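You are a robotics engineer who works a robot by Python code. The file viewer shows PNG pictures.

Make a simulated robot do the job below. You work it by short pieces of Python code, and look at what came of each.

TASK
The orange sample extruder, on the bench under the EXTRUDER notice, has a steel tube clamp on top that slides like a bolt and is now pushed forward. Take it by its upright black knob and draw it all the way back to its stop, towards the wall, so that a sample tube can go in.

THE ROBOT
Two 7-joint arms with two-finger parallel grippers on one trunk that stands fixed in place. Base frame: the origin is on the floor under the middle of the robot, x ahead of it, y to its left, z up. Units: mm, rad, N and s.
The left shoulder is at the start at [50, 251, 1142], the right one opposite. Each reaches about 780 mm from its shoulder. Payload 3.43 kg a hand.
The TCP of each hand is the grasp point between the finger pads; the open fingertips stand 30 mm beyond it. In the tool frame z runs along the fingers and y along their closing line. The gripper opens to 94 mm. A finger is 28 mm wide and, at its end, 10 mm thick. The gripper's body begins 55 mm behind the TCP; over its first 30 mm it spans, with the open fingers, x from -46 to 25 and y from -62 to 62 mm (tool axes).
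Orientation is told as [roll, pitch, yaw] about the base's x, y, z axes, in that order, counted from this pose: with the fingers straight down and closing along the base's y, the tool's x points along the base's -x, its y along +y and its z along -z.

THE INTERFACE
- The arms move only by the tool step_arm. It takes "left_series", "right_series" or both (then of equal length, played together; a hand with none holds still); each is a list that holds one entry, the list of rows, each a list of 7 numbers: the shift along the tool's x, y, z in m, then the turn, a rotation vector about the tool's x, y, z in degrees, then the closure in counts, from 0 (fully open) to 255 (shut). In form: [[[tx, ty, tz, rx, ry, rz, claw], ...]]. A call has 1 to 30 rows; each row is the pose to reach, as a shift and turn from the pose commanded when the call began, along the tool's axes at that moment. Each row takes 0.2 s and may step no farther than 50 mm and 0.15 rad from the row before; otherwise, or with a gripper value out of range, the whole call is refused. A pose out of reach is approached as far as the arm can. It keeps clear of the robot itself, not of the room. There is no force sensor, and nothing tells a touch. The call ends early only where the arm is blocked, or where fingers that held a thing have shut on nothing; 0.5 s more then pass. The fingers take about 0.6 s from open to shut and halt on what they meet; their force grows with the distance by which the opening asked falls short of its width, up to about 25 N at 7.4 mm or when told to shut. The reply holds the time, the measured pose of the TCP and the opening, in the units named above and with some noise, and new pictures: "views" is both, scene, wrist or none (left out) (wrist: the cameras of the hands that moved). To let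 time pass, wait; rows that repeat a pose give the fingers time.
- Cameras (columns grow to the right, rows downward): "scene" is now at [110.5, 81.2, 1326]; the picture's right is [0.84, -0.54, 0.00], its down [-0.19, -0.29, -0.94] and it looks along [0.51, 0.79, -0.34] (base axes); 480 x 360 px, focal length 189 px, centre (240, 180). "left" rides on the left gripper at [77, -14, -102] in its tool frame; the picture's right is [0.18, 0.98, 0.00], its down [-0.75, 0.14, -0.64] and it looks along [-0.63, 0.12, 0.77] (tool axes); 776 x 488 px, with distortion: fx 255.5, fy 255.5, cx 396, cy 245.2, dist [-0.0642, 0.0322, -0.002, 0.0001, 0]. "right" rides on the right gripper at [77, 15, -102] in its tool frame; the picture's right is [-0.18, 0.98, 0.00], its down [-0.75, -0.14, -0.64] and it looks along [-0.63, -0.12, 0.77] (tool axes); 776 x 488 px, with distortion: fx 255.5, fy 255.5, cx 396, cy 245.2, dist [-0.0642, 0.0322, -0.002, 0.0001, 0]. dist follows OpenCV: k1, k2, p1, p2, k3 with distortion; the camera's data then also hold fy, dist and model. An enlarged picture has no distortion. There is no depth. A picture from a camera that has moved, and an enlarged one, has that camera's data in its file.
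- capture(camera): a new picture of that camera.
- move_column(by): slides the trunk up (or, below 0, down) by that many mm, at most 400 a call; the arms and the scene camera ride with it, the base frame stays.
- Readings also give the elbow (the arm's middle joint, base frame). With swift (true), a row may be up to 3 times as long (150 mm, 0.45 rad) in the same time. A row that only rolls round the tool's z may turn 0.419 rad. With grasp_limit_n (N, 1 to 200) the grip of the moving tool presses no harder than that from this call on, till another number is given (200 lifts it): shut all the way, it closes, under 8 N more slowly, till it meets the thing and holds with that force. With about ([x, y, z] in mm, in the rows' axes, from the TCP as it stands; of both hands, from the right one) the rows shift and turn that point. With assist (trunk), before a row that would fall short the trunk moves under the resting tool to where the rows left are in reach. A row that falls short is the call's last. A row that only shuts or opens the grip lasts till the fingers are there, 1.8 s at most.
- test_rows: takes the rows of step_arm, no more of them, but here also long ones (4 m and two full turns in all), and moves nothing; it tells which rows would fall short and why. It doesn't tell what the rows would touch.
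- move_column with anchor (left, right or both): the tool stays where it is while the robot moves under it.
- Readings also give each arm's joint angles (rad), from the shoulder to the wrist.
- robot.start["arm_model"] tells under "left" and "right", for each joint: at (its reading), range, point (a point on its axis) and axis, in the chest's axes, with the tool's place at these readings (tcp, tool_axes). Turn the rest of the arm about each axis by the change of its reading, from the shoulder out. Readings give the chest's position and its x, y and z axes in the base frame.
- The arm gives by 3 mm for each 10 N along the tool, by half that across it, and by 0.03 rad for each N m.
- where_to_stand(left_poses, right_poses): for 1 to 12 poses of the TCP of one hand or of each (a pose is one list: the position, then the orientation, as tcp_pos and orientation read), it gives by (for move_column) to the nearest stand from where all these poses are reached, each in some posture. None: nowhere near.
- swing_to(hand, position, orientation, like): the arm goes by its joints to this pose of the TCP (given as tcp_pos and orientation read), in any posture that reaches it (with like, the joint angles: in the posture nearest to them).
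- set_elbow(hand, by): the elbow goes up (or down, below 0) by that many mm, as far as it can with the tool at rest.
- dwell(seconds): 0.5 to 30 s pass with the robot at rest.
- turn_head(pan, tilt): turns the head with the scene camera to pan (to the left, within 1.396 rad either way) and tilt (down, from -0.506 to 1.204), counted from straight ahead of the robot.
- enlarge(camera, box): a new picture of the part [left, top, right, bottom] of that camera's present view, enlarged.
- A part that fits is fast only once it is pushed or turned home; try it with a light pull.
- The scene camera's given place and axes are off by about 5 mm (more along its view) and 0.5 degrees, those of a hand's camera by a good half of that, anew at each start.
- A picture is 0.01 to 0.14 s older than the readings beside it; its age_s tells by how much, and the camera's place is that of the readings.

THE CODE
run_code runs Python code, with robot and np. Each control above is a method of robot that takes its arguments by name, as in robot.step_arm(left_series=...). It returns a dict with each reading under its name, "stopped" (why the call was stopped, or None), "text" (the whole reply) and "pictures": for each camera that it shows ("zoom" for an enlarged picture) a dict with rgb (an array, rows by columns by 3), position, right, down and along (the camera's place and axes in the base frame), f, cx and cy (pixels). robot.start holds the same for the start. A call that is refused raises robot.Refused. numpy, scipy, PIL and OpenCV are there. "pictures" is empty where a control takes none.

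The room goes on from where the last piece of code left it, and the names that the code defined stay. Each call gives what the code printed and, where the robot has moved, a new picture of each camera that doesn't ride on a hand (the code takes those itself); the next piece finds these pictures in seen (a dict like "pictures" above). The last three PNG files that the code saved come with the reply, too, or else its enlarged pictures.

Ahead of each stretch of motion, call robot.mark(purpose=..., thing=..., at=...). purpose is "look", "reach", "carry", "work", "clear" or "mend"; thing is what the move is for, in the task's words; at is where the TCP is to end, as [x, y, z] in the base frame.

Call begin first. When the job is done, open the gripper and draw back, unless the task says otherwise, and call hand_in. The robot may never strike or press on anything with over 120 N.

Request:
begin()

```text
The code runs in /workdir/runs/start0.
time_s: 0.0
left_tcp_pos: [226.9, 255.1, 1339.2]
left_orientation: [0.001, 0.0, -0.001]
left_opening: 94.0
left_joint angles: [0.126, 2.51, 0.754, 1.653, -0.386, 2.011, -2.419]
left_elbow: [33.0, 414.3, 1392.4]
right_tcp_pos: [275.9, 41.3, 1276.0]
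right_orientation: [0.0, 0.001, 0.003]
right_opening: 94.0
right_joint angles: [2.243, -0.059, -1.176, 1.297, -0.949, 2.011, -1.504]
right_elbow: [277.4, -215.1, 1328.9]
trunk travel left (down, up): [-357.0, 74.0]
chest position: [-0.9, 0.3, 1141.2]
chest axes: [[1.0, 0.0002, 0.0], [-0.0002, 1.0, 0.0], [0.0, 0.0, 1.0]]
head pan, tilt: [1.0, 0.351]
at 0 s; pictures: scene
```

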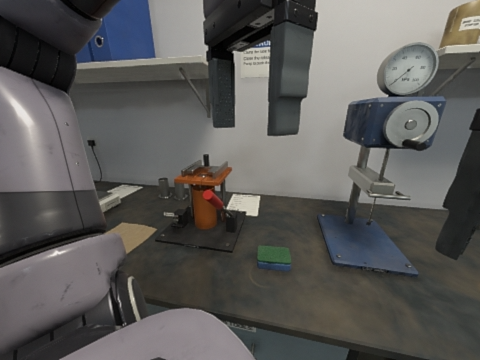

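```python
from PIL import Image
print(robot.start.keys())
print(robot.start["arm_model"])
def save(p,name):
    Image.fromarray(p['rgb']).save(name)
def cam(p): return {k:v for k,v in p.items() if k!='rgb'}
r=robot.enlarge(camera="scene",box=[150,140,270,260]); z1=r['pictures']['zoom']; save(z1,'z1.png'); print(cam(z1), z1['rgb'].shape)
r=robot.capture(camera="left"); L0=r['pictures']['left']; save(L0,'L0.png'); print(cam(L0))
r=robot.capture(camera="right"); R0=r['pictures']['right']; save(R0,'R0.png'); print(cam(R0))
```

```text
dict_keys(['stopped', 'text', 'time_s', 'left_tcp_pos', 'left_orientation', 'left_opening', 'left_joint angles', 'left_elbow', 'right_tcp_pos', 'right_orientation', 'right_opening', 'right_joint angles', 'right_elbow', 'trunk travel left (down, up)', 'chest position', 'chest axes', 'head pan, tilt', 'pictures', 'arm_model'])
{'left': {'at': [0.12531, 2.50961, 0.75381, 1.653, -0.38572, 2.00992, -2.41885], 'range': [[-1.15192, 2.96706], [-0.40143, 2.56563], [-2.56563, 2.56563], [0.03491, 2.51327], [-2.86234, 2.86234], [-2.00713, 2.00713], [-3.00197, 3.00197]], 'point': [[50.0, 186.7, 0.0], [50.0, 251.1, 0.0], [41.0, 303.9, 71.5], [33.5, 415.9, 248.1], [95.1, 371.6, 304.0], [228.1, 254.3, 387.2], [228.0, 254.2, 332.2]], 'axis': [[0.0, -1.0, 0.0], [0.9922, 0.0, 0.1249], [0.1008, -0.5907, -0.8005], [0.7329, 0.5883, -0.3418], [-0.6788, 0.5989, -0.4249], [0.662, 0.7495, -0.0012], [0.001, 0.0008, 1.0]], 'slides': [False, False, False, False, False, False, False], 'tcp': [227.9, 254.1, 197.2], 'tool_axes': [[-1.0, 0.0007, 0.001], [0.0007, 1.0, -0.0008], [-0.001, -0.0008, -1.0]]}, 'right': {'at': [2.24345, -0.05899, -1.17583, 1.29661, -0.95033, 2.0101, -1.50517], 'range': [[-1.15192, 2.96706], [-0.40143, 2.56563], [-2.56563, 2.56563], [0.03491, 2.51327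], [-2.86234, 2.86234], [-2.00713, 2.00713], [-3.00197, 3.00197]], 'point': [[50.0, -186.7, 0.0], [50.0, -251.1, 0.0], [119.7, -245.9, 55.5], [276.7, -215.2, 190.4], [287.7, -135.8, 240.2], [275.9, 41.0, 323.5], [275.9, 41.0, 268.5]], 'axis': [[0.0, -1.0, 0.0], [0.623, 0.0, -0.7822], [0.7809, 0.0589, 0.6219], [-0.5573, -0.3842, 0.7361], [-0.0603, 0.9029, 0.4256], [-0.9978, -0.0665, -0.0002], [0.0002, 0.0004, -1.0]], 'slides': [False, False, False, False, False, False, False], 'tcp': [276.0, 41.1, 133.5], 'tool_axes': [[-1.0, -0.0009, -0.0002], [-0.0009, 1.0, 0.0004], [0.0002, 0.0004, -1.0]]}}
{'position': array([ 110.5,   81.2, 1326. ]), 'right': array([ 0.8415, -0.5403,  0.    ]), 'down': array([-0.1853, -0.2885, -0.9394]), 'along': array([ 0.5075,  0.7905, -0.3429]), 'f': 565.9, 'cx': 330.0, 'cy': 120.0, 'age_s': 0.04} (360, 480, 3)
{'position': array([ 149.9,  240.5, 1441.1]), 'right': array([-1.834e-01,  9.830e-01,  2.000e-04]), 'down': array([0.7548, 0.1407, 0.6406]), 'along': array([ 0.6297,  0.1177, -0.7678]), 'f': 255.5, 'cx': 396.0, 'cy': 245.2, 'fy': 255.5, 'dist': array([-0.0642,  0.0322, -0.002 ,  0.0001,  0.    ]), 'model': 'radial', 'age_s': 0.034}
{'position': array([ 199.9,   55.3, 1376.1]), 'right': array([ 0.1836,  0.983 , -0.0012]), 'down': array([ 0.7535, -0.14  ,  0.6423]), 'along': array([ 0.6312, -0.1187, -0.7664]), 'f': 255.5, 'cx': 396.0, 'cy': 245.2, 'fy': 255.5, 'dist': array([-0.0642,  0.0322, -0.002 ,  0.0001,  0.    ]), 'model': 'radial', 'age_s': 0.035}
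at 0 s; pictures: z1.png, L0.png, R0.png
```

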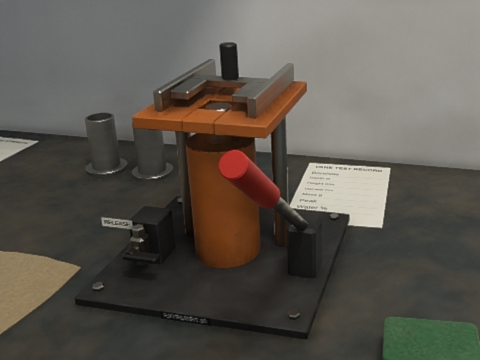

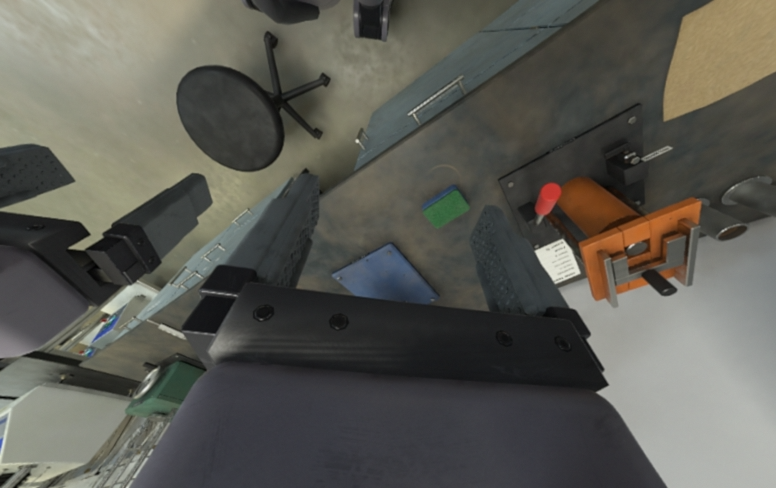

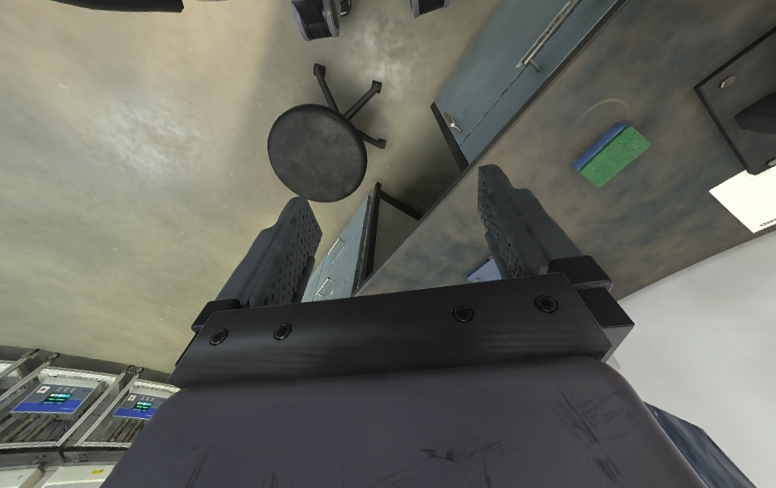

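```python
r=robot.enlarge(camera="scene",box=[170,145,240,197]); z2=r['pictures']['zoom']; print(cam(z2), z2['rgb'].shape)
Image.fromarray(z2['rgb']).resize((z2['rgb'].shape[1]*2,z2['rgb'].shape[0]*2),Image.LANCZOS).save('z2.png')
r=robot.enlarge(camera="left",box=[560,185,730,315]); z3=r['pictures']['zoom'];  print(cam(z3), z3['rgb'].shape)
Image.fromarray(z3['rgb']).resize((z3['rgb'].shape[1]*2,z3['rgb'].shape[0]*2),Image.LANCZOS).save('z3.png')
r=robot.enlarge(camera="scene",box=[140,20,300,140]); z4=r['pictures']['zoom']; save(z4,'z4.png')
```

```text
{'position': array([ 110.5,   81.2, 1326. ]), 'right': array([ 0.8415, -0.5403,  0.    ]), 'down': array([-0.1853, -0.2885, -0.9394]), 'along': array([ 0.5075,  0.7905, -0.3429]), 'f': 1293.5, 'cx': 480.0, 'cy': 241.7, 'age_s': 0.04} (360, 480, 3)
{'position': array([ 149.9,  240.5, 1441.1]), 'right': array([-1.834e-01,  9.830e-01,  2.000e-04]), 'down': array([0.7548, 0.1407, 0.6406]), 'along': array([ 0.6297,  0.1177, -0.7678]), 'f': 927.8, 'cx': -530.9, 'cy': 223.2, 'age_s': 0.034} (487, 776, 3)
at 0 s; pictures: z2.png, z3.png, z4.png
```

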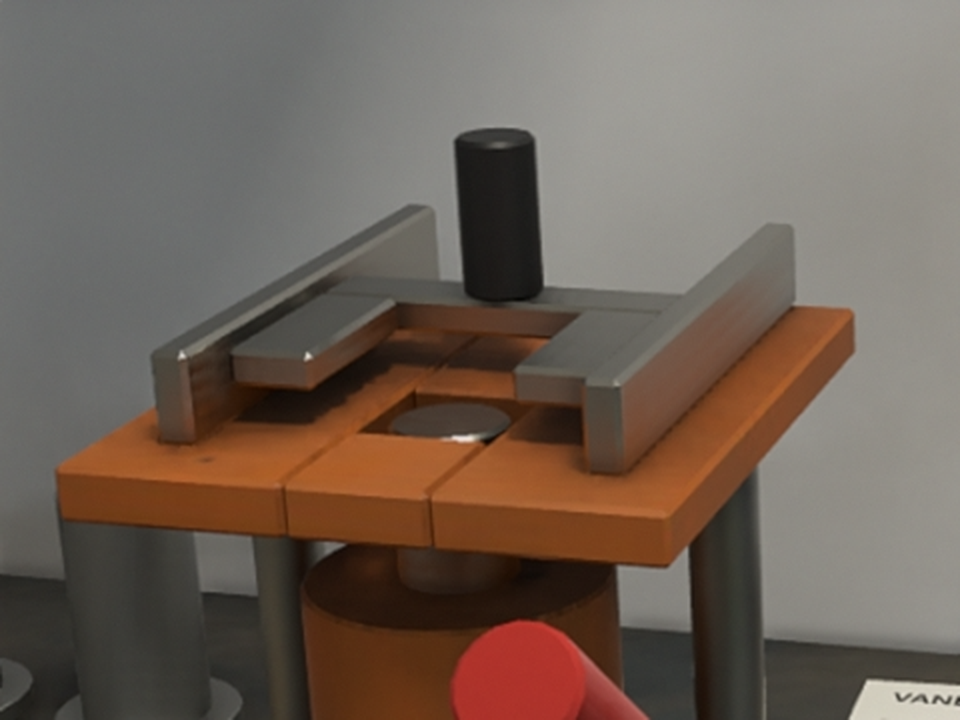

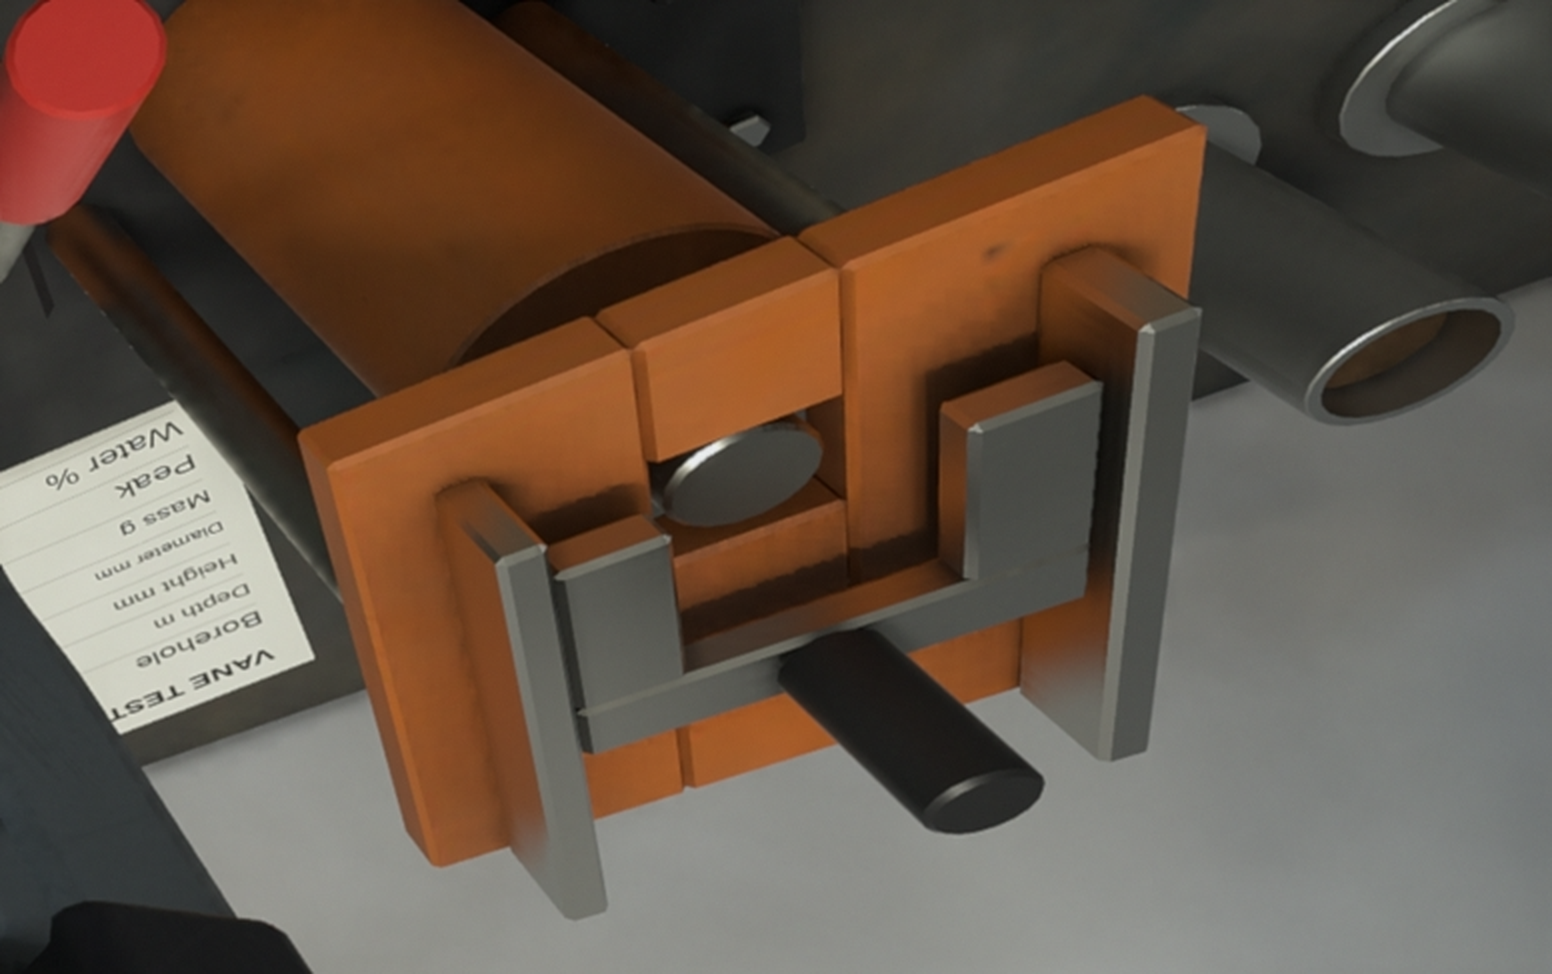

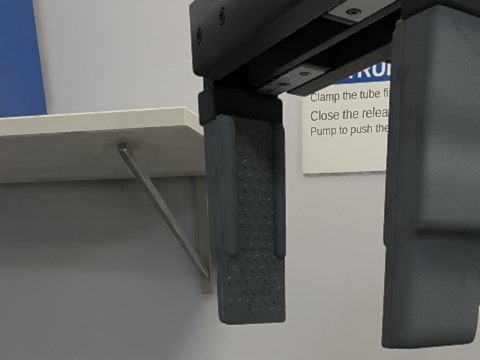

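```python
def ray(p,u,v):
    d=p['along']+p['right']*(u-p['cx'])/p['f']+p['down']*(v-p['cy'])/p['f']
    return np.array(p['position'],float),d/np.linalg.norm(d)
def tri(rays):
    A=np.zeros((3,3));b=np.zeros(3)
    for o,d in rays:
        M=np.eye(3)-np.outer(d,d);A+=M;b+=M@o
    x=np.linalg.solve(A,b)
    return x,[np.linalg.norm(np.cross(x-o,d)) for o,d in rays]
pts={'knobtop':((495,138),(983,803)),'knobbase':((503,288),(833,662)),
'LrF':((171,354),(1169,321)),'LrB':((420,207),(1128,755)),'RrF':((603,383),(522,556)),'RrB':((781,226),(588,912)),
'pFR':((668,516),(329,467)),'pFL':((57,470),(1206,128)),'pBR':((853,311),(437,866)),
'forkLin':((308,356),(975,430)),'forkRin':((517,372),(669,539)),'red':((518,685),(87,55))}
P={}
for k,(a,b) in pts.items():
    x,e=tri([ray(z2,a[0]/2,a[1]/2),ray(z3,b[0]/2,b[1]/2)]);P[k]=x;print(k,x.round(1),np.round(e,1))
for a,b in [('LrF','LrB'),('RrF','RrB'),('pFR','pBR'),('pFR','pFL'),('RrF','LrF'),('RrB','LrB')]:
    d=P[b]-P[a];print(a,b,d.round(1),np.linalg.norm(d).round(1),np.degrees(np.arctan2(d[1],d[0])).round(1))
```

```text
knobtop [ 393.6  766.  1165.3] [1.3 1.3]
knobbase [ 393.4  766.3 1120.9] [1.4 1.4]
LrF [ 289.8  747.  1122.8] [0.7 0.7]
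LrB [ 409.1  870.1 1121.2] [1.5 1.5]
RrF [ 374.7  660.7 1123.4] [0.6 0.6]
RrB [ 492.4  778.6 1123.1] [1.1 1.1]
pFR [ 375.4  627.3 1097.6] [0.6 0.6]
pFL [ 258.1  751.8 1094.8] [0.8 0.8]
pBR [ 508.8  761.9 1096.9] [1.4 1.4]
forkLin [ 324.8  739.5 1118.4] [1.1 1.1]
forkRin [ 367.5  698.9 1117.4] [0.8 0.8]
red [ 271.1  477.  1134.6] [0. 0.]
LrF LrB [119.2 123.1  -1.5] 171.4 45.9
RrF RrB [117.7 117.9  -0.3] 166.6 45.0
pFR pBR [133.4 134.6  -0.7] 189.6 45.3
pFR pFL [-117.3  124.5   -2.8] 171.1 133.3
RrF LrF [-84.9  86.3  -0.6] 121.1 134.5
RrB LrB [-83.4  91.6  -1.8] 123.9 132.3
at 0 s; pictures: none, as the robot has not moved
```

```python
import cv2
from scipy.spatial.transform import Rotation as Rot, Slerp
S0=robot.start['pictures']['scene']
def rayd(p,u,v):
    if 'dist' in p:
        K=np.array([[p['f'],0,p['cx']],[0,p['fy'],p['cy']],[0,0,1]])
        x,y=cv2.undistortPointsIter(np.array([[[u,v]]],float),K,np.array(p['dist']),None,None,(3,100,1e-9))[0,0]
        d=p['along']+p['right']*x+p['down']*y
        return np.array(p['position'],float),d/np.linalg.norm(d)
    return ray(p,u,v)
def onz(r,z):
    o,d=r; return o+d*(z-o[2])/d[2]
for k,a,b in [('baseFR',(307,334),(499,180)),('baseFL',(76,301),(641,104)),('boltFR',(294,315),(511,184))]:
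    x,e=tri([ray(z1,*a),rayd(L0,*b)]);print(k,x.round(1),np.round(e,1))
u=np.array([np.cos(np.radians(45)),np.sin(np.radians(45)),0]); w=np.array([-u[1],u[0],0])
K0=P['knobtop']
def loc(x): return np.array([(x-K0)@u,(x-K0)@w,x[2]]).round(1)
for z in (880,900):
  for px in [(100,181),(300,199),(445,210)]:
    print(z,loc(onz(ray(S0,*px),z)))
r=robot.enlarge(camera="scene",box=[60,30,260,180]); z5=r['pictures']['zoom']; Image.fromarray(z5['rgb']).resize((960,720),Image.LANCZOS).save('z5.png')
```

```text
baseFR [367.2 530.4 880.3] [0.7 0.7]
baseFL [161.  751.9 867.3] [0.3 0.3]
boltFR [368.7 561.2 884.9] [0. 0.]
880 [287.4 901.9 880. ]
880 [ 285.9 -404.4  880. ]
880 [  308.5 -1075.4   880. ]
900 [243.8 848.7 900. ]
900 [ 242.4 -399.   900. ]
900 [  264.  -1039.9   900. ]
at 0 s; pictures: z5.png
```

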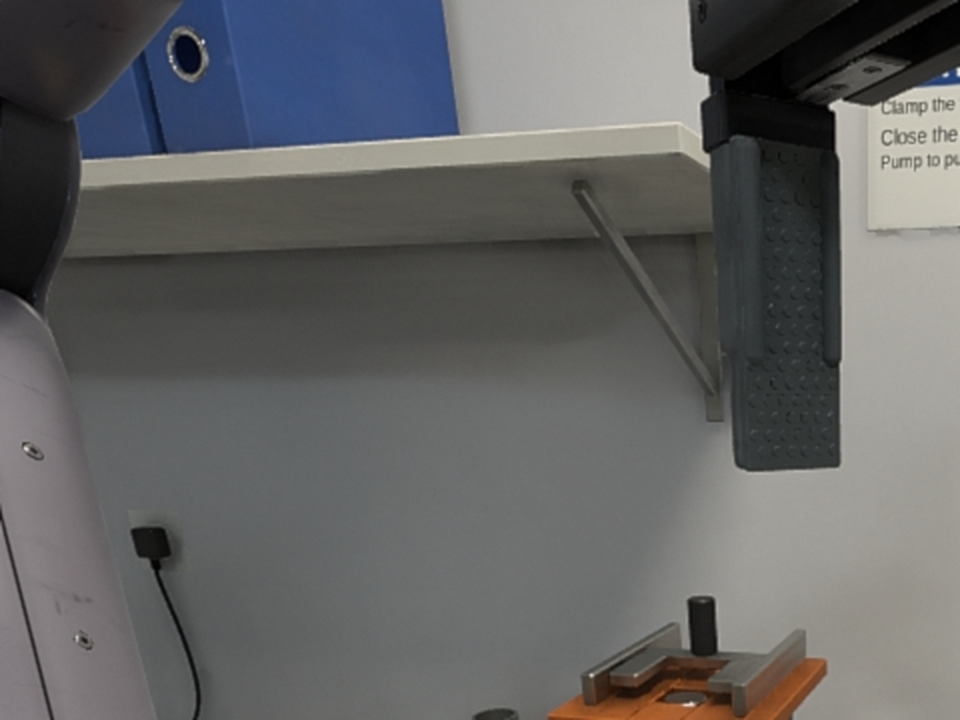

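```python
def onu(r,s):
    o,d=r; return o+d*(s-(o-K0)@u)/(d@u)
sb=onu(ray(z5,700/2,234/2),290); print('shelf back underside',loc(sb))
print('bracket low',loc(onu(ray(z5,714/2,420/2),290)))
print('shelf front corner',loc(onz(ray(z5,680/2,151/2),sb[2])))
AM=robot.start['arm_model']['left']
CH=np.array(robot.start['chest position'])
def fk(q,am=AM,ch=CH):
    R=np.eye(3);t=np.zeros(3);ps=[]
    for i in range(7):
        p=np.array(am['point'][i]);a=np.array(am['axis'][i]);a=a/np.linalg.norm(a)
        ps.append(R@p+t+ch)
        Ri=Rot.from_rotvec(a*(q[i]-am['at'][i])).as_matrix()
        t=t+R@(p-Ri@p);R=R@Ri
    return R@np.array(am['tcp'])+t+ch, R@np.array(am['tool_axes']).T, np.array(ps)
R_0=np.diag([-1.,1,-1])
def Rof(o): return Rot.from_euler('xyz',o).as_matrix()@R_0
def Oof(R): return Rot.from_matrix(R@R_0.T).as_euler('xyz')
q0=np.array(robot.start['left_joint angles'])
print(fk(q0))
from scipy.optimize import least_squares
lo,hi=np.array(AM['range']).T
def ik(p,R,qs,wq=2.0):
    def f(q):
        pp,RR,_=fk(q)
        return np.r_[pp-p,200*Rot.from_matrix(RR@R.T).as_rotvec(),wq*(q-qs)]
    s=least_squares(f,np.clip(qs,lo+1e-3,hi-1e-3),bounds=(lo,hi))
    return s.x,np.linalg.norm(s.fun[:6])
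p0=np.array(robot.start['left_tcp_pos']);Rs=Rof(robot.start['left_orientation'])
def rows(p0,R0,poses,claws):
    return [[float(x) for x in np.r_[R0.T@(p-p0)/1000,np.degrees(Rot.from_matrix(R0.T@R).as_rotvec())]]+[int(c)] for (p,R),c in zip(poses,claws)]
G=np.array([393.5,766,1148])
for el in (35,45,55,65):
  for yaw in (45,):
    Rg=Rof([0,-np.radians(90-el),np.radians(yaw)])
    sl=Slerp([0,1],Rot.from_matrix([Rs,Rg]))
    pre=G-Rg[:,2]*90
    poses=[(p0+(pre-p0)*s,sl(s).as_matrix()) for s in np.linspace(0,1,16)[1:]]+[(G,Rg),(G+u*40,Rg),(G+u*70,Rg)]
    q=q0
    out=[]
    for p,R in poses:
        q,e=ik(p,R,q);out.append(round(e,1))
    print(el,Rg[:,2].round(2),out,q.round(2),fk(q)[2][3].round())
    print(robot.test_rows(left_series=[rows(p0,Rs,poses,[0]*len(poses))])['text'])
```

```text
shelf back underside [ 290.    98.9 1474.4]
bracket low [ 290.    94.7 1295. ]
shelf front corner [ -33.5  -17.4 1474.4]
(array([ 226.72013696,  254.47344876, 1338.54389183]), array([[-1.00000004e+00,  8.34992069e-04, -8.39529376e-04],
       [ 8.33762457e-04,  1.00000009e+00,  5.11088416e-04],
       [ 8.40515256e-04,  5.11087288e-04, -1.00000034e+00]]), array([[  49.1       ,  187.        , 1141.2       ],
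       [  49.1       ,  251.4       , 1141.2       ],
       [  40.04808188,  304.17189094, 1212.71419652],
       [  32.41795909,  416.10094031, 1389.35360078],
       [  93.96852637,  371.7718716 , 1445.28499925],
       [ 226.88964562,  254.42434732, 1528.5440204 ],
       [ 226.79847235,  254.39645656, 1473.54392122]]))
35 [ 0.58  0.58 -0.57] [np.float64(0.0), np.float64(0.0), np.float64(0.0), np.float64(0.0), np.float64(0.0), np.float64(0.0), np.float64(0.0), np.float64(0.0), np.float64(0.0), np.float64(0.1), np.float64(0.0), np.float64(0.0), np.float64(0.0), np.float64(0.0), np.float64(0.0), np.float64(0.0), np.float64(0.0), np.float64(0.0)] [ 1.37  1.35 -0.73  0.87 -2.22  1.07 -2.97] [ 128.  539. 1140.]
every row is in reach
45 [ 0.5   0.5  -0.71] [np.float64(0.0), np.float64(0.0), np.float64(0.0), np.float64(0.0), np.float64(0.0), np.float64(0.0), np.float64(0.0), np.float64(0.0), np.float64(0.0), np.float64(0.0), np.float64(0.0), np.float64(0.0), np.float64(0.1), np.float64(0.0), np.float64(0.0), np.float64(0.0), np.float64(0.2), np.float64(4.0)] [ 2.24  1.25 -2.02  0.63 -1.71  1.05 -3.  ] [ 143.  528. 1204.]
left hand would fall short: row 18 (row 18: joint 7 at its end (1 is at the shoulder); short by 5.0 mm and 0.0 rad; another posture of the arm reaches the last pose; with assist the robot looks for a place from which the rows are in reach)
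55 [ 0.41  0.41 -0.82] [np.float64(0.0), np.float64(0.0), np.float64(0.0), np.float64(0.0), np.float64(0.0), np.float64(0.0), np.float64(0.0), np.float64(0.0), np.float64(0.0), np.float64(0.0), np.float64(0.0), np.float64(0.0), np.float64(0.0), np.float64(0.0), np.float64(0.0), np.float64(0.0), np.float64(5.6), np.float64(22.5)] [-0.87  1.99  0.95  0.52 -1.57  1.15 -3.  ] [ 160.  517. 1220.]
left hand would fall short: row 17, 18 (row 17: joint 7 at its end (1 is at the shoulder); short by 8.0 mm and 0.0 rad; no clear posture reaches the last pose from here; it does with the tool turned by [0.471, -0.052, 0.209] rad about the base axes; with assist the robot looks for a place from which the rows are in reach)
65 [ 0.3   0.3  -0.91] [np.float64(0.0), np.float64(0.0), np.float64(0.0), np.float64(0.0), np.float64(0.0), np.float64(0.0), np.float64(0.0), np.float64(0.0), np.float64(0.0), np.float64(0.0), np.float64(0.0), np.float64(0.0), np.float64(0.0), np.float64(0.0), np.float64(1.8), np.float64(3.0), np.float64(25.3), np.float64(43.3)] [-0.91  2.03  0.99  0.46 -1.57  1.27 -3.  ] [ 172.  511. 1223.]
left hand would fall short: row 17, 18 (row 17: joint 7 at its end (1 is at the shoulder); short by 41.0 mm and 0.0 rad; no clear posture reaches the last pose from here; with assist the robot looks for a place from which the rows are in reach)
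at 0 s; pictures: scene
```

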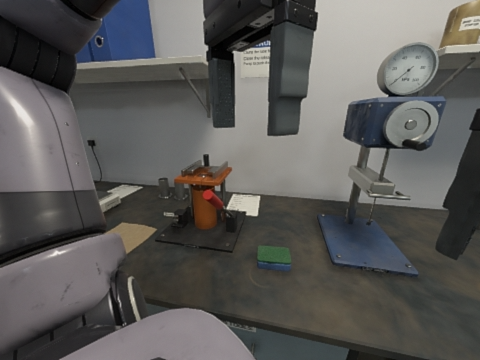

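```python
def Rgrasp(el,yaw):
    return Rof([0,-np.radians(90-el),np.radians(yaw)])@Rot.from_euler('z',np.pi).as_matrix()
Rg=Rgrasp(33,45)
C=np.array([393.5,766,1149]); G=C-Rg[:,2]*8
pre=G-Rg[:,2]*75
print(G,pre,Oof(Rg))
for seed in ([1.37,1.35,-0.73,1.5,-2.22,1.07,0],[0.5,1.8,0.2,1.6,-1.6,1.1,-0.3],[0.13,2.1,0.3,1.65,-1.5,1.1,-0.3],q0+np.array([0,0,0,0,-1,-0.8,2])):
    qp,e=ik(pre,Rg,np.array(seed))
    print('q',qp.round(2),round(e,2),'elbow',fk(qp)[2][3].round())
    q=qp
    for p in (G,G+u*35,G+u*70):
        q,e=ik(p,Rg,q);print('   ',q.round(2),round(e,2),fk(q)[2][3].round())
    for s in np.linspace(0,1,9):
        pp,RR,ps=fk(q0+(qp-q0)*s)
        print('      ',pp.round(),RR[:,2].round(2),'cam',(pp+RR@[77,-14,-102]).round(),'wrist',ps[5].round(), 'dred',np.linalg.norm(pp-P['red']).round())
```

```text
[ 388.75576283  761.25576283 1153.35711228] [ 344.2785394   716.7785394  1194.20503991] [ 2.22044605e-16  9.94837674e-01 -2.35619449e+00]
q [ 1.43  1.85 -0.95  1.65 -2.03  1.21  0.58] 0.03 elbow [ -15.  542. 1162.]
    [ 1.38  1.72 -1.02  1.41 -2.07  1.04  0.53] 0.01 [  25.  548. 1157.]
    [ 1.41  1.59 -0.99  1.21 -2.09  1.03  0.41] 0.01 [  63.  549. 1150.]
    [ 1.48  1.43 -0.96  0.96 -2.14  1.01  0.26] 0.02 [ 107.  544. 1147.]
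       [ 227.  254. 1339.] [-0.  0. -1.] cam [ 150.  240. 1441.] wrist [ 227.  254. 1529.] dred 305.0
       [ 251.  324. 1344.] [ 0.22  0.   -0.98] cam [ 175.  268. 1431.] wrist [ 210.  324. 1529.] dred 260.0
       [ 265.  403. 1343.] [ 0.39  0.06 -0.92] cam [ 212.  320. 1427.] wrist [ 191.  392. 1518.] dred 222.0
       [ 270.  482. 1332.] [ 0.5   0.14 -0.85] cam [ 247.  395. 1423.] wrist [ 175.  455. 1494.] dred 197.0
       [ 273.  556. 1309.] [ 0.56  0.24 -0.79] cam [ 270.  480. 1413.] wrist [ 166.  510. 1460.] dred 191.0
       [ 278.  618. 1278.] [ 0.58  0.34 -0.74] cam [ 282.  562. 1394.] wrist [ 168.  553. 1419.] dred 201.0
       [ 291.  666. 1245.] [ 0.58  0.43 -0.69] cam [ 289.  628. 1367.] wrist [ 180.  584. 1375.] dred 220.0
       [ 313.  699. 1215.] [ 0.58  0.52 -0.62] cam [ 294.  673. 1339.] wrist [ 202.  600. 1334.] dred 240.0
       [ 344.  717. 1194.] [ 0.59  0.59 -0.54] cam [ 304.  696. 1314.] wrist [ 232.  604. 1298.] dred 258.0
q [ 0.82  2.08 -0.68  1.65 -1.79  0.9   0.7 ] 0.07 elbow [ -38.  517. 1244.]
    [ 0.72  1.86 -0.61  1.41 -1.89  0.86  0.62] 0.02 [  13.  540. 1208.]
    [ 0.82  1.6  -0.43  1.21 -2.07  1.01  0.42] 0.05 [  61.  549. 1155.]
    [ 1.14  1.36 -0.45  0.96 -2.28  1.09  0.2 ] 0.05 [ 120.  541. 1129.]
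       [ 227.  254. 1339.] [-0.  0. -1.] cam [ 150.  240. 1441.] wrist [ 227.  254. 1529.] dred 305.0
       [ 267.  306. 1335.] [ 0.18 -0.01 -0.98] cam [ 193.  252. 1426.] wrist [ 232.  308. 1522.] dred 264.0
       [ 299.  368. 1331.] [ 0.34  0.03 -0.94] cam [ 248.  289. 1418.] wrist [ 234.  362. 1509.] dred 226.0
       [ 321.  438. 1323.] [ 0.46  0.12 -0.88] cam [ 298.  351. 1415.] wrist [ 233.  415. 1489.] dred 198.0
       [ 333.  509. 1308.] [ 0.54  0.23 -0.81] cam [ 332.  431. 1411.] wrist [ 231.  465. 1462.] dred 187.0
       [ 338.  576. 1288.] [ 0.57  0.35 -0.74] cam [ 344.  515. 1401.] wrist [ 229.  510. 1429.] dred 194.0
       [ 339.  634. 1261.] [ 0.58  0.45 -0.68] cam [ 338.  591. 1382.] wrist [ 228.  549. 1389.] dred 213.0
       [ 340.  682. 1229.] [ 0.59  0.53 -0.61] cam [ 322.  652. 1353.] wrist [ 229.  580. 1345.] dred 236.0
       [ 344.  717. 1194.] [ 0.59  0.59 -0.54] cam [ 304.  696. 1314.] wrist [ 232.  604. 1298.] dred 258.0
q [ 0.64  2.2  -0.68  1.65 -1.68  0.75  0.74] 0.08 elbow [ -37.  500. 1282.]
    [ 0.47  1.99 -0.56  1.41 -1.75  0.71  0.68] 0.02 [  14.  528. 1247.]
    [ 0.21  1.9  -0.29  1.21 -1.7   0.71  0.55] 0.04 [  49.  535. 1234.]
    [-0.22  1.93  0.01  0.96 -1.47  0.64  0.38] 0.07 [  92.  529. 1240.]
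       [ 227.  254. 1339.] [-0.  0. -1.] cam [ 150.  240. 1441.] wrist [ 227.  254. 1529.] dred 305.0
       [ 273.  299. 1332.] [ 0.17 -0.02 -0.98] cam [ 200.  246. 1423.] wrist [ 240.  303. 1519.] dred 265.0
       [ 311.  357. 1325.] [ 0.33  0.02 -0.94] cam [ 261.  279. 1413.] wrist [ 249.  353. 1504.] dred 228.0
       [ 338.  424. 1315.] [ 0.45  0.11 -0.89] cam [ 317.  339. 1408.] wrist [ 253.  403. 1483.] dred 199.0
       [ 354.  495. 1301.] [ 0.53  0.22 -0.82] cam [ 353.  417. 1404.] wrist [ 254.  452. 1457.] dred 187.0
       [ 360.  563. 1282.] [ 0.57  0.34 -0.75] cam [ 366.  502. 1396.] wrist [ 252.  498. 1425.] dred 192.0
       [ 358.  625. 1258.] [ 0.58  0.45 -0.68] cam [ 357.  581. 1379.] wrist [ 247.  539. 1387.] dred 211.0
       [ 351.  677. 1229.] [ 0.59  0.54 -0.61] cam [ 333.  646. 1352.] wrist [ 240.  575. 1344.] dred 235.0
       [ 344.  717. 1194.] [ 0.59  0.59 -0.54] cam [ 304.  696. 1314.] wrist [ 232.  604. 1298.] dred 258.0
q [ 0.58  2.24 -0.69  1.65 -1.63  0.69  0.75] 0.1 elbow [ -34.  492. 1296.]
    [ 0.4   2.04 -0.57  1.41 -1.69  0.64  0.69] 0.02 [  17.  522. 1262.]
    [ 0.17  1.95 -0.32  1.21 -1.63  0.66  0.56] 0.03 [  50.  530. 1247.]
    [-0.22  1.96 -0.03  0.96 -1.43  0.62  0.38] 0.06 [  93.  528. 1245.]
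       [ 227.  254. 1339.] [-0.  0. -1.] cam [ 150.  240. 1441.] wrist [ 227.  254. 1529.] dred 305.0
       [ 275.  297. 1330.] [ 0.17 -0.02 -0.99] cam [ 202.  244. 1423.] wrist [ 243.  301. 1518.] dred 266.0
       [ 315.  353. 1322.] [ 0.32  0.02 -0.95] cam [ 266.  275. 1411.] wrist [ 254.  350. 1502.] dred 229.0
       [ 345.  420. 1311.] [ 0.44  0.11 -0.89] cam [ 324.  334. 1405.] wrist [ 261.  399. 1481.] dred 200.0
       [ 362.  490. 1298.] [ 0.52  0.22 -0.82] cam [ 361.  413. 1401.] wrist [ 262.  448. 1454.] dred 187.0
       [ 367.  558. 1279.] [ 0.57  0.34 -0.75] cam [ 374.  498. 1393.] wrist [ 260.  494. 1422.] dred 192.0
       [ 364.  621. 1256.] [ 0.58  0.45 -0.68] cam [ 363.  578. 1377.] wrist [ 253.  536. 1385.] dred 210.0
       [ 355.  675. 1228.] [ 0.59  0.54 -0.61] cam [ 337.  644. 1351.] wrist [ 244.  573. 1343.] dred 234.0
       [ 344.  717. 1194.] [ 0.59  0.59 -0.54] cam [ 304.  696. 1314.] wrist [ 232.  604. 1298.] dred 258.0
at 0 s; pictures: none, as the robot has not moved
```

```python
robot.mark(purpose="reach",thing="black knob of the tube clamp",at=[float(x) for x in G])
r=robot.swing_to(hand="left",position=[float(x) for x in pre],orientation=[float(x) for x in Oof(Rg)],like=[0.82,2.08,-0.68,1.65,-1.79,0.9,0.7])
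print(r['text']); st=r
L1=robot.capture(camera="left")['pictures']['left']; save(L1,'L1.png'); print(cam(L1))
```

```text
time_s: 4.0
left_tcp_pos: [344.9, 717.6, 1194.2]
left_orientation: [0.0, 0.991, -2.355]
left_opening: 94.0
left_joint angles: [0.803, 2.093, -0.689, 1.649, -1.782, 0.885, 0.707]
left_elbow: [-36.6, 514.5, 1246.6]
right_tcp_pos: [275.9, 41.3, 1276.0]
right_orientation: [0.0, 0.001, 0.002]
right_opening: 94.0
right_joint angles: [2.241, -0.058, -1.176, 1.3, -0.951, 2.007, -1.504]
right_elbow: [279.9, -216.1, 1334.0]
trunk travel left (down, up): [-357.0, 74.0]
chest position: [-0.5, 0.2, 1142.6]
chest axes: [[1.0, 0.0, 0.0], [0.0, 1.0, 0.0], [0.0, 0.0, 1.0]]
head pan, tilt: [1.0, 0.351]
{'position': array([ 304.7,  697.9, 1315.5]), 'right': array([ 0.7655, -0.6244,  0.1549]), 'down': array([-0.572 , -0.7708, -0.2804]), 'along': array([ 0.2944,  0.126 , -0.9473]), 'f': 255.5, 'cx': 396.0, 'cy': 245.2, 'fy': 255.5, 'dist': array([-0.0642,  0.0322, -0.002 ,  0.0001,  0.    ]), 'model': 'radial', 'age_s': 0.043}
at 4 s; pictures: scene, L1.png
```

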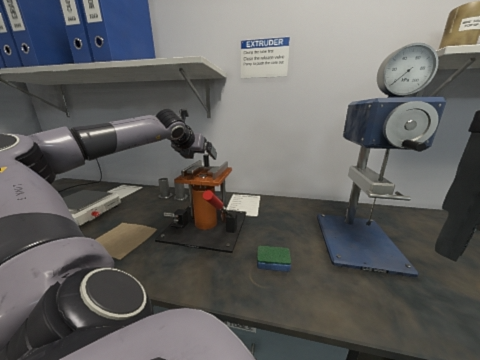

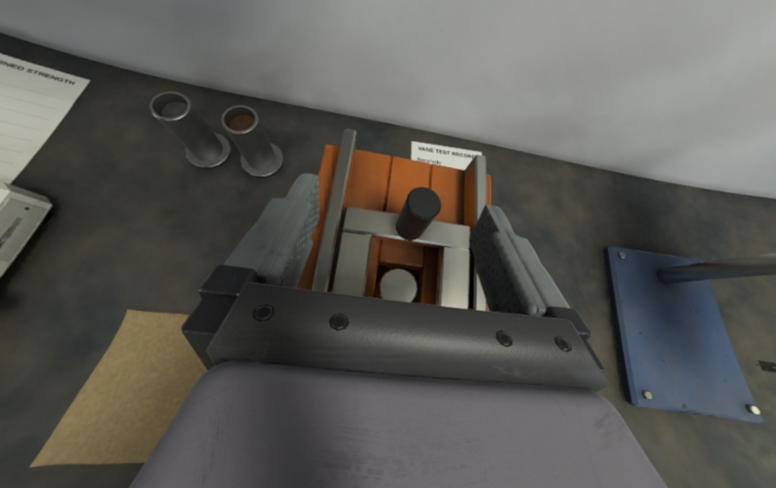

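```python
def big(p,name,k=2): Image.fromarray(p['rgb']).resize((p['rgb'].shape[1]*k,p['rgb'].shape[0]*k),Image.LANCZOS).save(name)
z6=robot.enlarge(camera="left",box=[290,120,520,310])['pictures']['zoom']; big(z6,'z6.png'); print(cam(z6))
z7=robot.enlarge(camera="scene",box=[150,110,260,200])['pictures']['zoom']; big(z7,'z7.png')
z8=robot.enlarge(camera="scene",box=[230,30,300,85])['pictures']['zoom']; save(z8,'z8.png')
```

```text
{'position': array([ 304.7,  697.9, 1315.5]), 'right': array([ 0.7655, -0.6244,  0.1549]), 'down': array([-0.572 , -0.7708, -0.2804]), 'along': array([ 0.2944,  0.126 , -0.9473]), 'f': 642.3, 'cx': 364.5, 'cy': 321.0, 'age_s': 0.043}
at 4 s; pictures: z6.png, z7.png, z8.png
```

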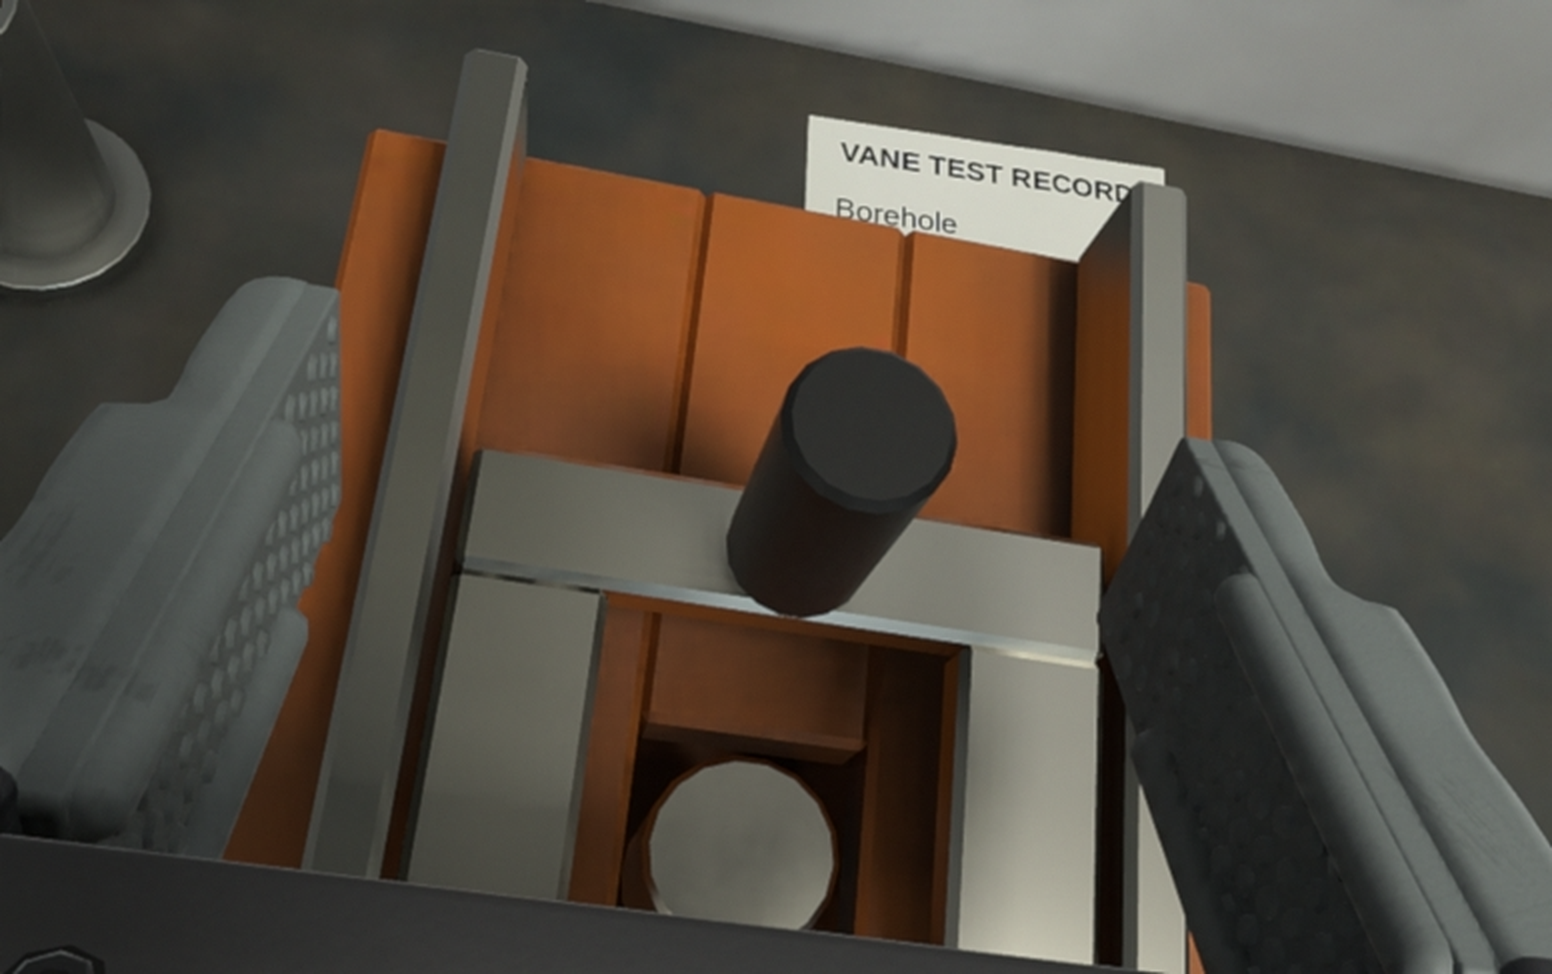

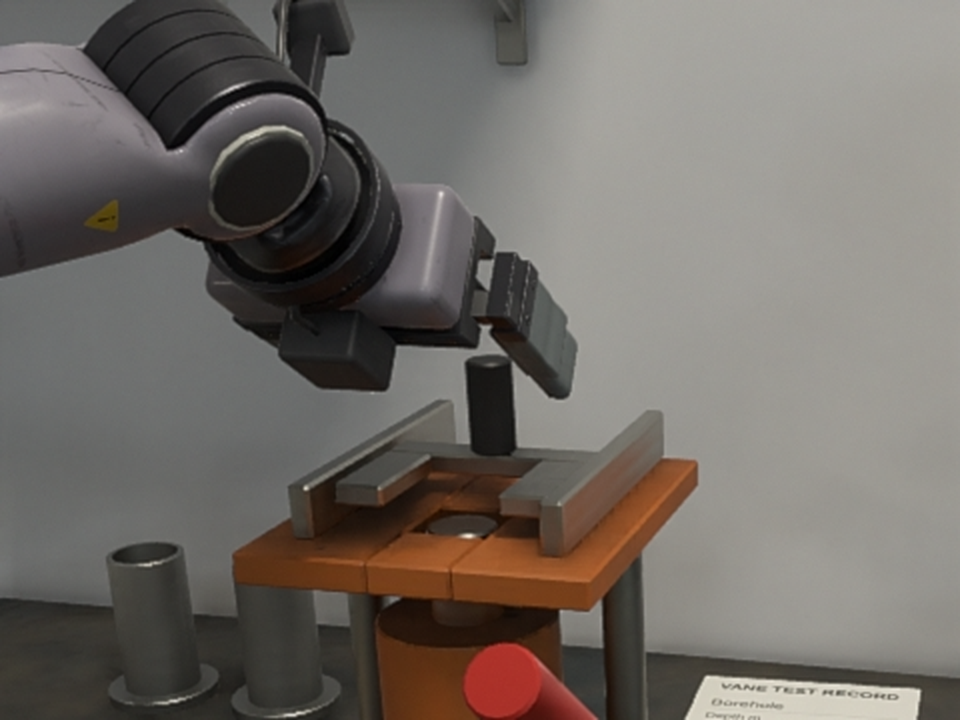

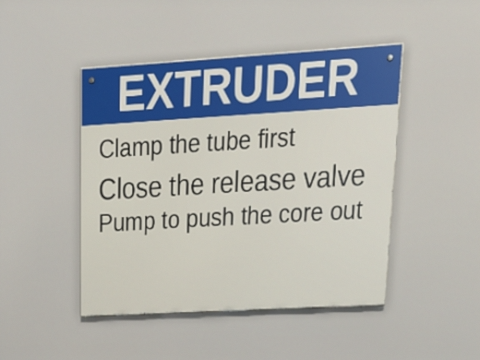

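```python
p6={'knobtop':(871,424),'knobbase':(798,546),'LrB':(495,54),'RrB':(1160,187),'pBR':(1210,286)}
Q={}
for k,c in p6.items():
    a,b=pts[k]
    x,e=tri([ray(z2,a[0]/2,a[1]/2),ray(z3,b[0]/2,b[1]/2),ray(z6,c[0]/2,c[1]/2)]);Q[k]=x
    print(k,x.round(1),np.round(e,1), onz(ray(z6,c[0]/2,c[1]/2),x[2]).round(1))
def g6(c,z): return onz(ray(z6,c[0]/2,c[1]/2),z)
for n,a,b,z in [('Lrail outer',(303,866),(464,58),1122),('Rrail inner',(1128,530),(1131,190),1122),('plate back',(375,130),(1208,285),1096),('bar back',(480,450),(1100,547),1118),('fork R',(1093,960),(1100,549),1118),('groove',(675,470),(708,194),1096)]:
    A,B=g6(a,z),g6(b,z);d=B-A;print(n,loc(A),loc(B),np.degrees(np.arctan2(d[1],d[0])).round(2))
print('ram',loc(g6((742,852),1096)),'knob dia',np.linalg.norm(g6((781,425),1164)-g6((957,436),1164)))
pc=np.array(st['left_tcp_pos']);Rc=Rof(st['left_orientation'])
for c in [(385,390),(325,388),(280,357),(352,365)]:
    o,d=ray(z7,c[0]/2,c[1]/2);o=Rc.T@(o-pc);d=Rc.T@d
    print(c,[(o+d*(zz-o[2])/d[2]).round(0) for zz in (-55,-75,-95,-120)])
```

```text
knobtop [ 377.8  728.6 1178.9] [5.  5.4 1.7] [ 378.4  727.  1178.9]
knobbase [ 377.7  728.8 1137.1] [5.2 5.6 1.8] [ 378.2  727.1 1137.1]
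LrB [ 391.9  824.8 1137.6] [4.9 6.  2.2] [ 392.2  822.3 1137.6]
RrB [ 471.4  741.6 1138.8] [5.  5.4 1.7] [ 472.1  740.  1138.8]
pBR [ 486.9  725.8 1114.3] [5.3 5.4 1.9] [ 488.   724.1 1114.3]
Lrail outer [ -92.7   48.4 1122. ] [  50.    48.2 1122. ] 44.94
Rrail inner [ -20.   -76.5 1122. ] [  49.3  -76.5 1122. ] 44.96
plate back [  51.1   66.6 1096. ] [  50.9 -106.  1096. ] -45.06
bar back [ -22.3   34.2 1118. ] [ -22.2  -73.2 1118. ] -44.94
fork R [ -92.6  -73.1 1118. ] [ -22.6  -73.2 1118. ] 44.89
groove [-1.030e+01  6.000e-01  1.096e+03] [5.050e+01 8.000e-01 1.096e+03] 45.2
ram [ -79.3  -18.9 1096. ] knob dia 24.16450487454973
(385, 390) [array([-48.,  13., -55.]), array([-55.,  23., -75.]), array([-61.,  33., -95.]), array([ -70.,   46., -120.])]
(325, 388) [array([-48., -13., -55.]), array([-55.,  -2., -75.]), array([-62.,   9., -95.]), array([ -70.,   23., -120.])]
(280, 357) [array([-36., -36., -55.]), array([-43., -24., -75.]), array([-51., -12., -95.]), array([ -59.,    3., -120.])]
(352, 365) [array([-38.,  -3., -55.]), array([-45.,   7., -75.]), array([-52.,  18., -95.]), array([ -61.,   32., -120.])]
at 4 s; pictures: none, as the robot has not moved
```

```python
for k,c in p6.items():
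    a,b=pts[k]
    x,e=tri([ray(z3,b[0]/2,b[1]/2),ray(z6,c[0]/2,c[1]/2)])
    y,e2=tri([ray(z2,a[0]/2,a[1]/2),ray(z6,c[0]/2,c[1]/2)])
    print(k,'L0+L1',x.round(1),np.round(e,1),' S+L1',y.round(1),np.round(e2,1))
def proj(p,x):
    d=x-p['position'];return np.array([p['cx']+p['f']*(d@p['right'])/(d@p['along']),p['cy']+p['f']*(d@p['down'])/(d@p['along'])])
z9=robot.enlarge(camera="scene",box=[170,125,240,177])['pictures']['zoom']; print(cam(z9))
def overlay(p,name,pc,Rc,k=2,op=47):
    im=cv2.resize(p['rgb'],None,fx=k,fy=k,interpolation=cv2.INTER_LANCZOS4).copy()
    for s in (-1,1):
        for yy in (op,op+10):
            poly=[proj(p,pc+Rc@np.array([x,s*yy,z]))*k for x,z in [(-14,-30),(-14,30),(14,30),(14,-30)]]
            cv2.polylines(im,[np.int32(np.round(poly))],False,(0,255,0) if yy==op else (255,255,0),1)
    Image.fromarray(im).save(name)
overlay(z9,'o9.png',pc,Rc,3); overlay(z6,'o6.png',pc,Rc)
```

```text
knobtop L0+L1 [ 375.2  725.3 1186.4] [0.8 0.8]  S+L1 [ 378.5  728.2 1174.8] [1.9 1.9]
knobbase L0+L1 [ 375.4  725.6 1145.5] [0.6 0.6]  S+L1 [ 378.1  728.2 1132.6] [1.9 1.9]
LrB L0+L1 [ 386.8  813.8 1149.7] [0.5 0.5]  S+L1 [ 392.6  825.7 1133. ] [1.8 1.8]
RrB L0+L1 [ 466.9  738.4 1146.1] [1.3 1.3]  S+L1 [ 472.6  741.  1135.1] [2.2 2.2]
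pBR L0+L1 [ 482.7  723.2 1121.8] [1.1 1.1]  S+L1 [ 488.   724.9 1110.6] [2.6 2.6]
{'position': array([ 110.5,   81.2, 1327. ]), 'right': array([ 0.8414, -0.5404,  0.    ]), 'down': array([-0.1853, -0.2885, -0.9394]), 'along': array([ 0.5077,  0.7904, -0.3429]), 'f': 1293.5, 'cx': 480.0, 'cy': 378.9, 'age_s': 0.016}
at 4 s; pictures: o9.png, o6.png
```

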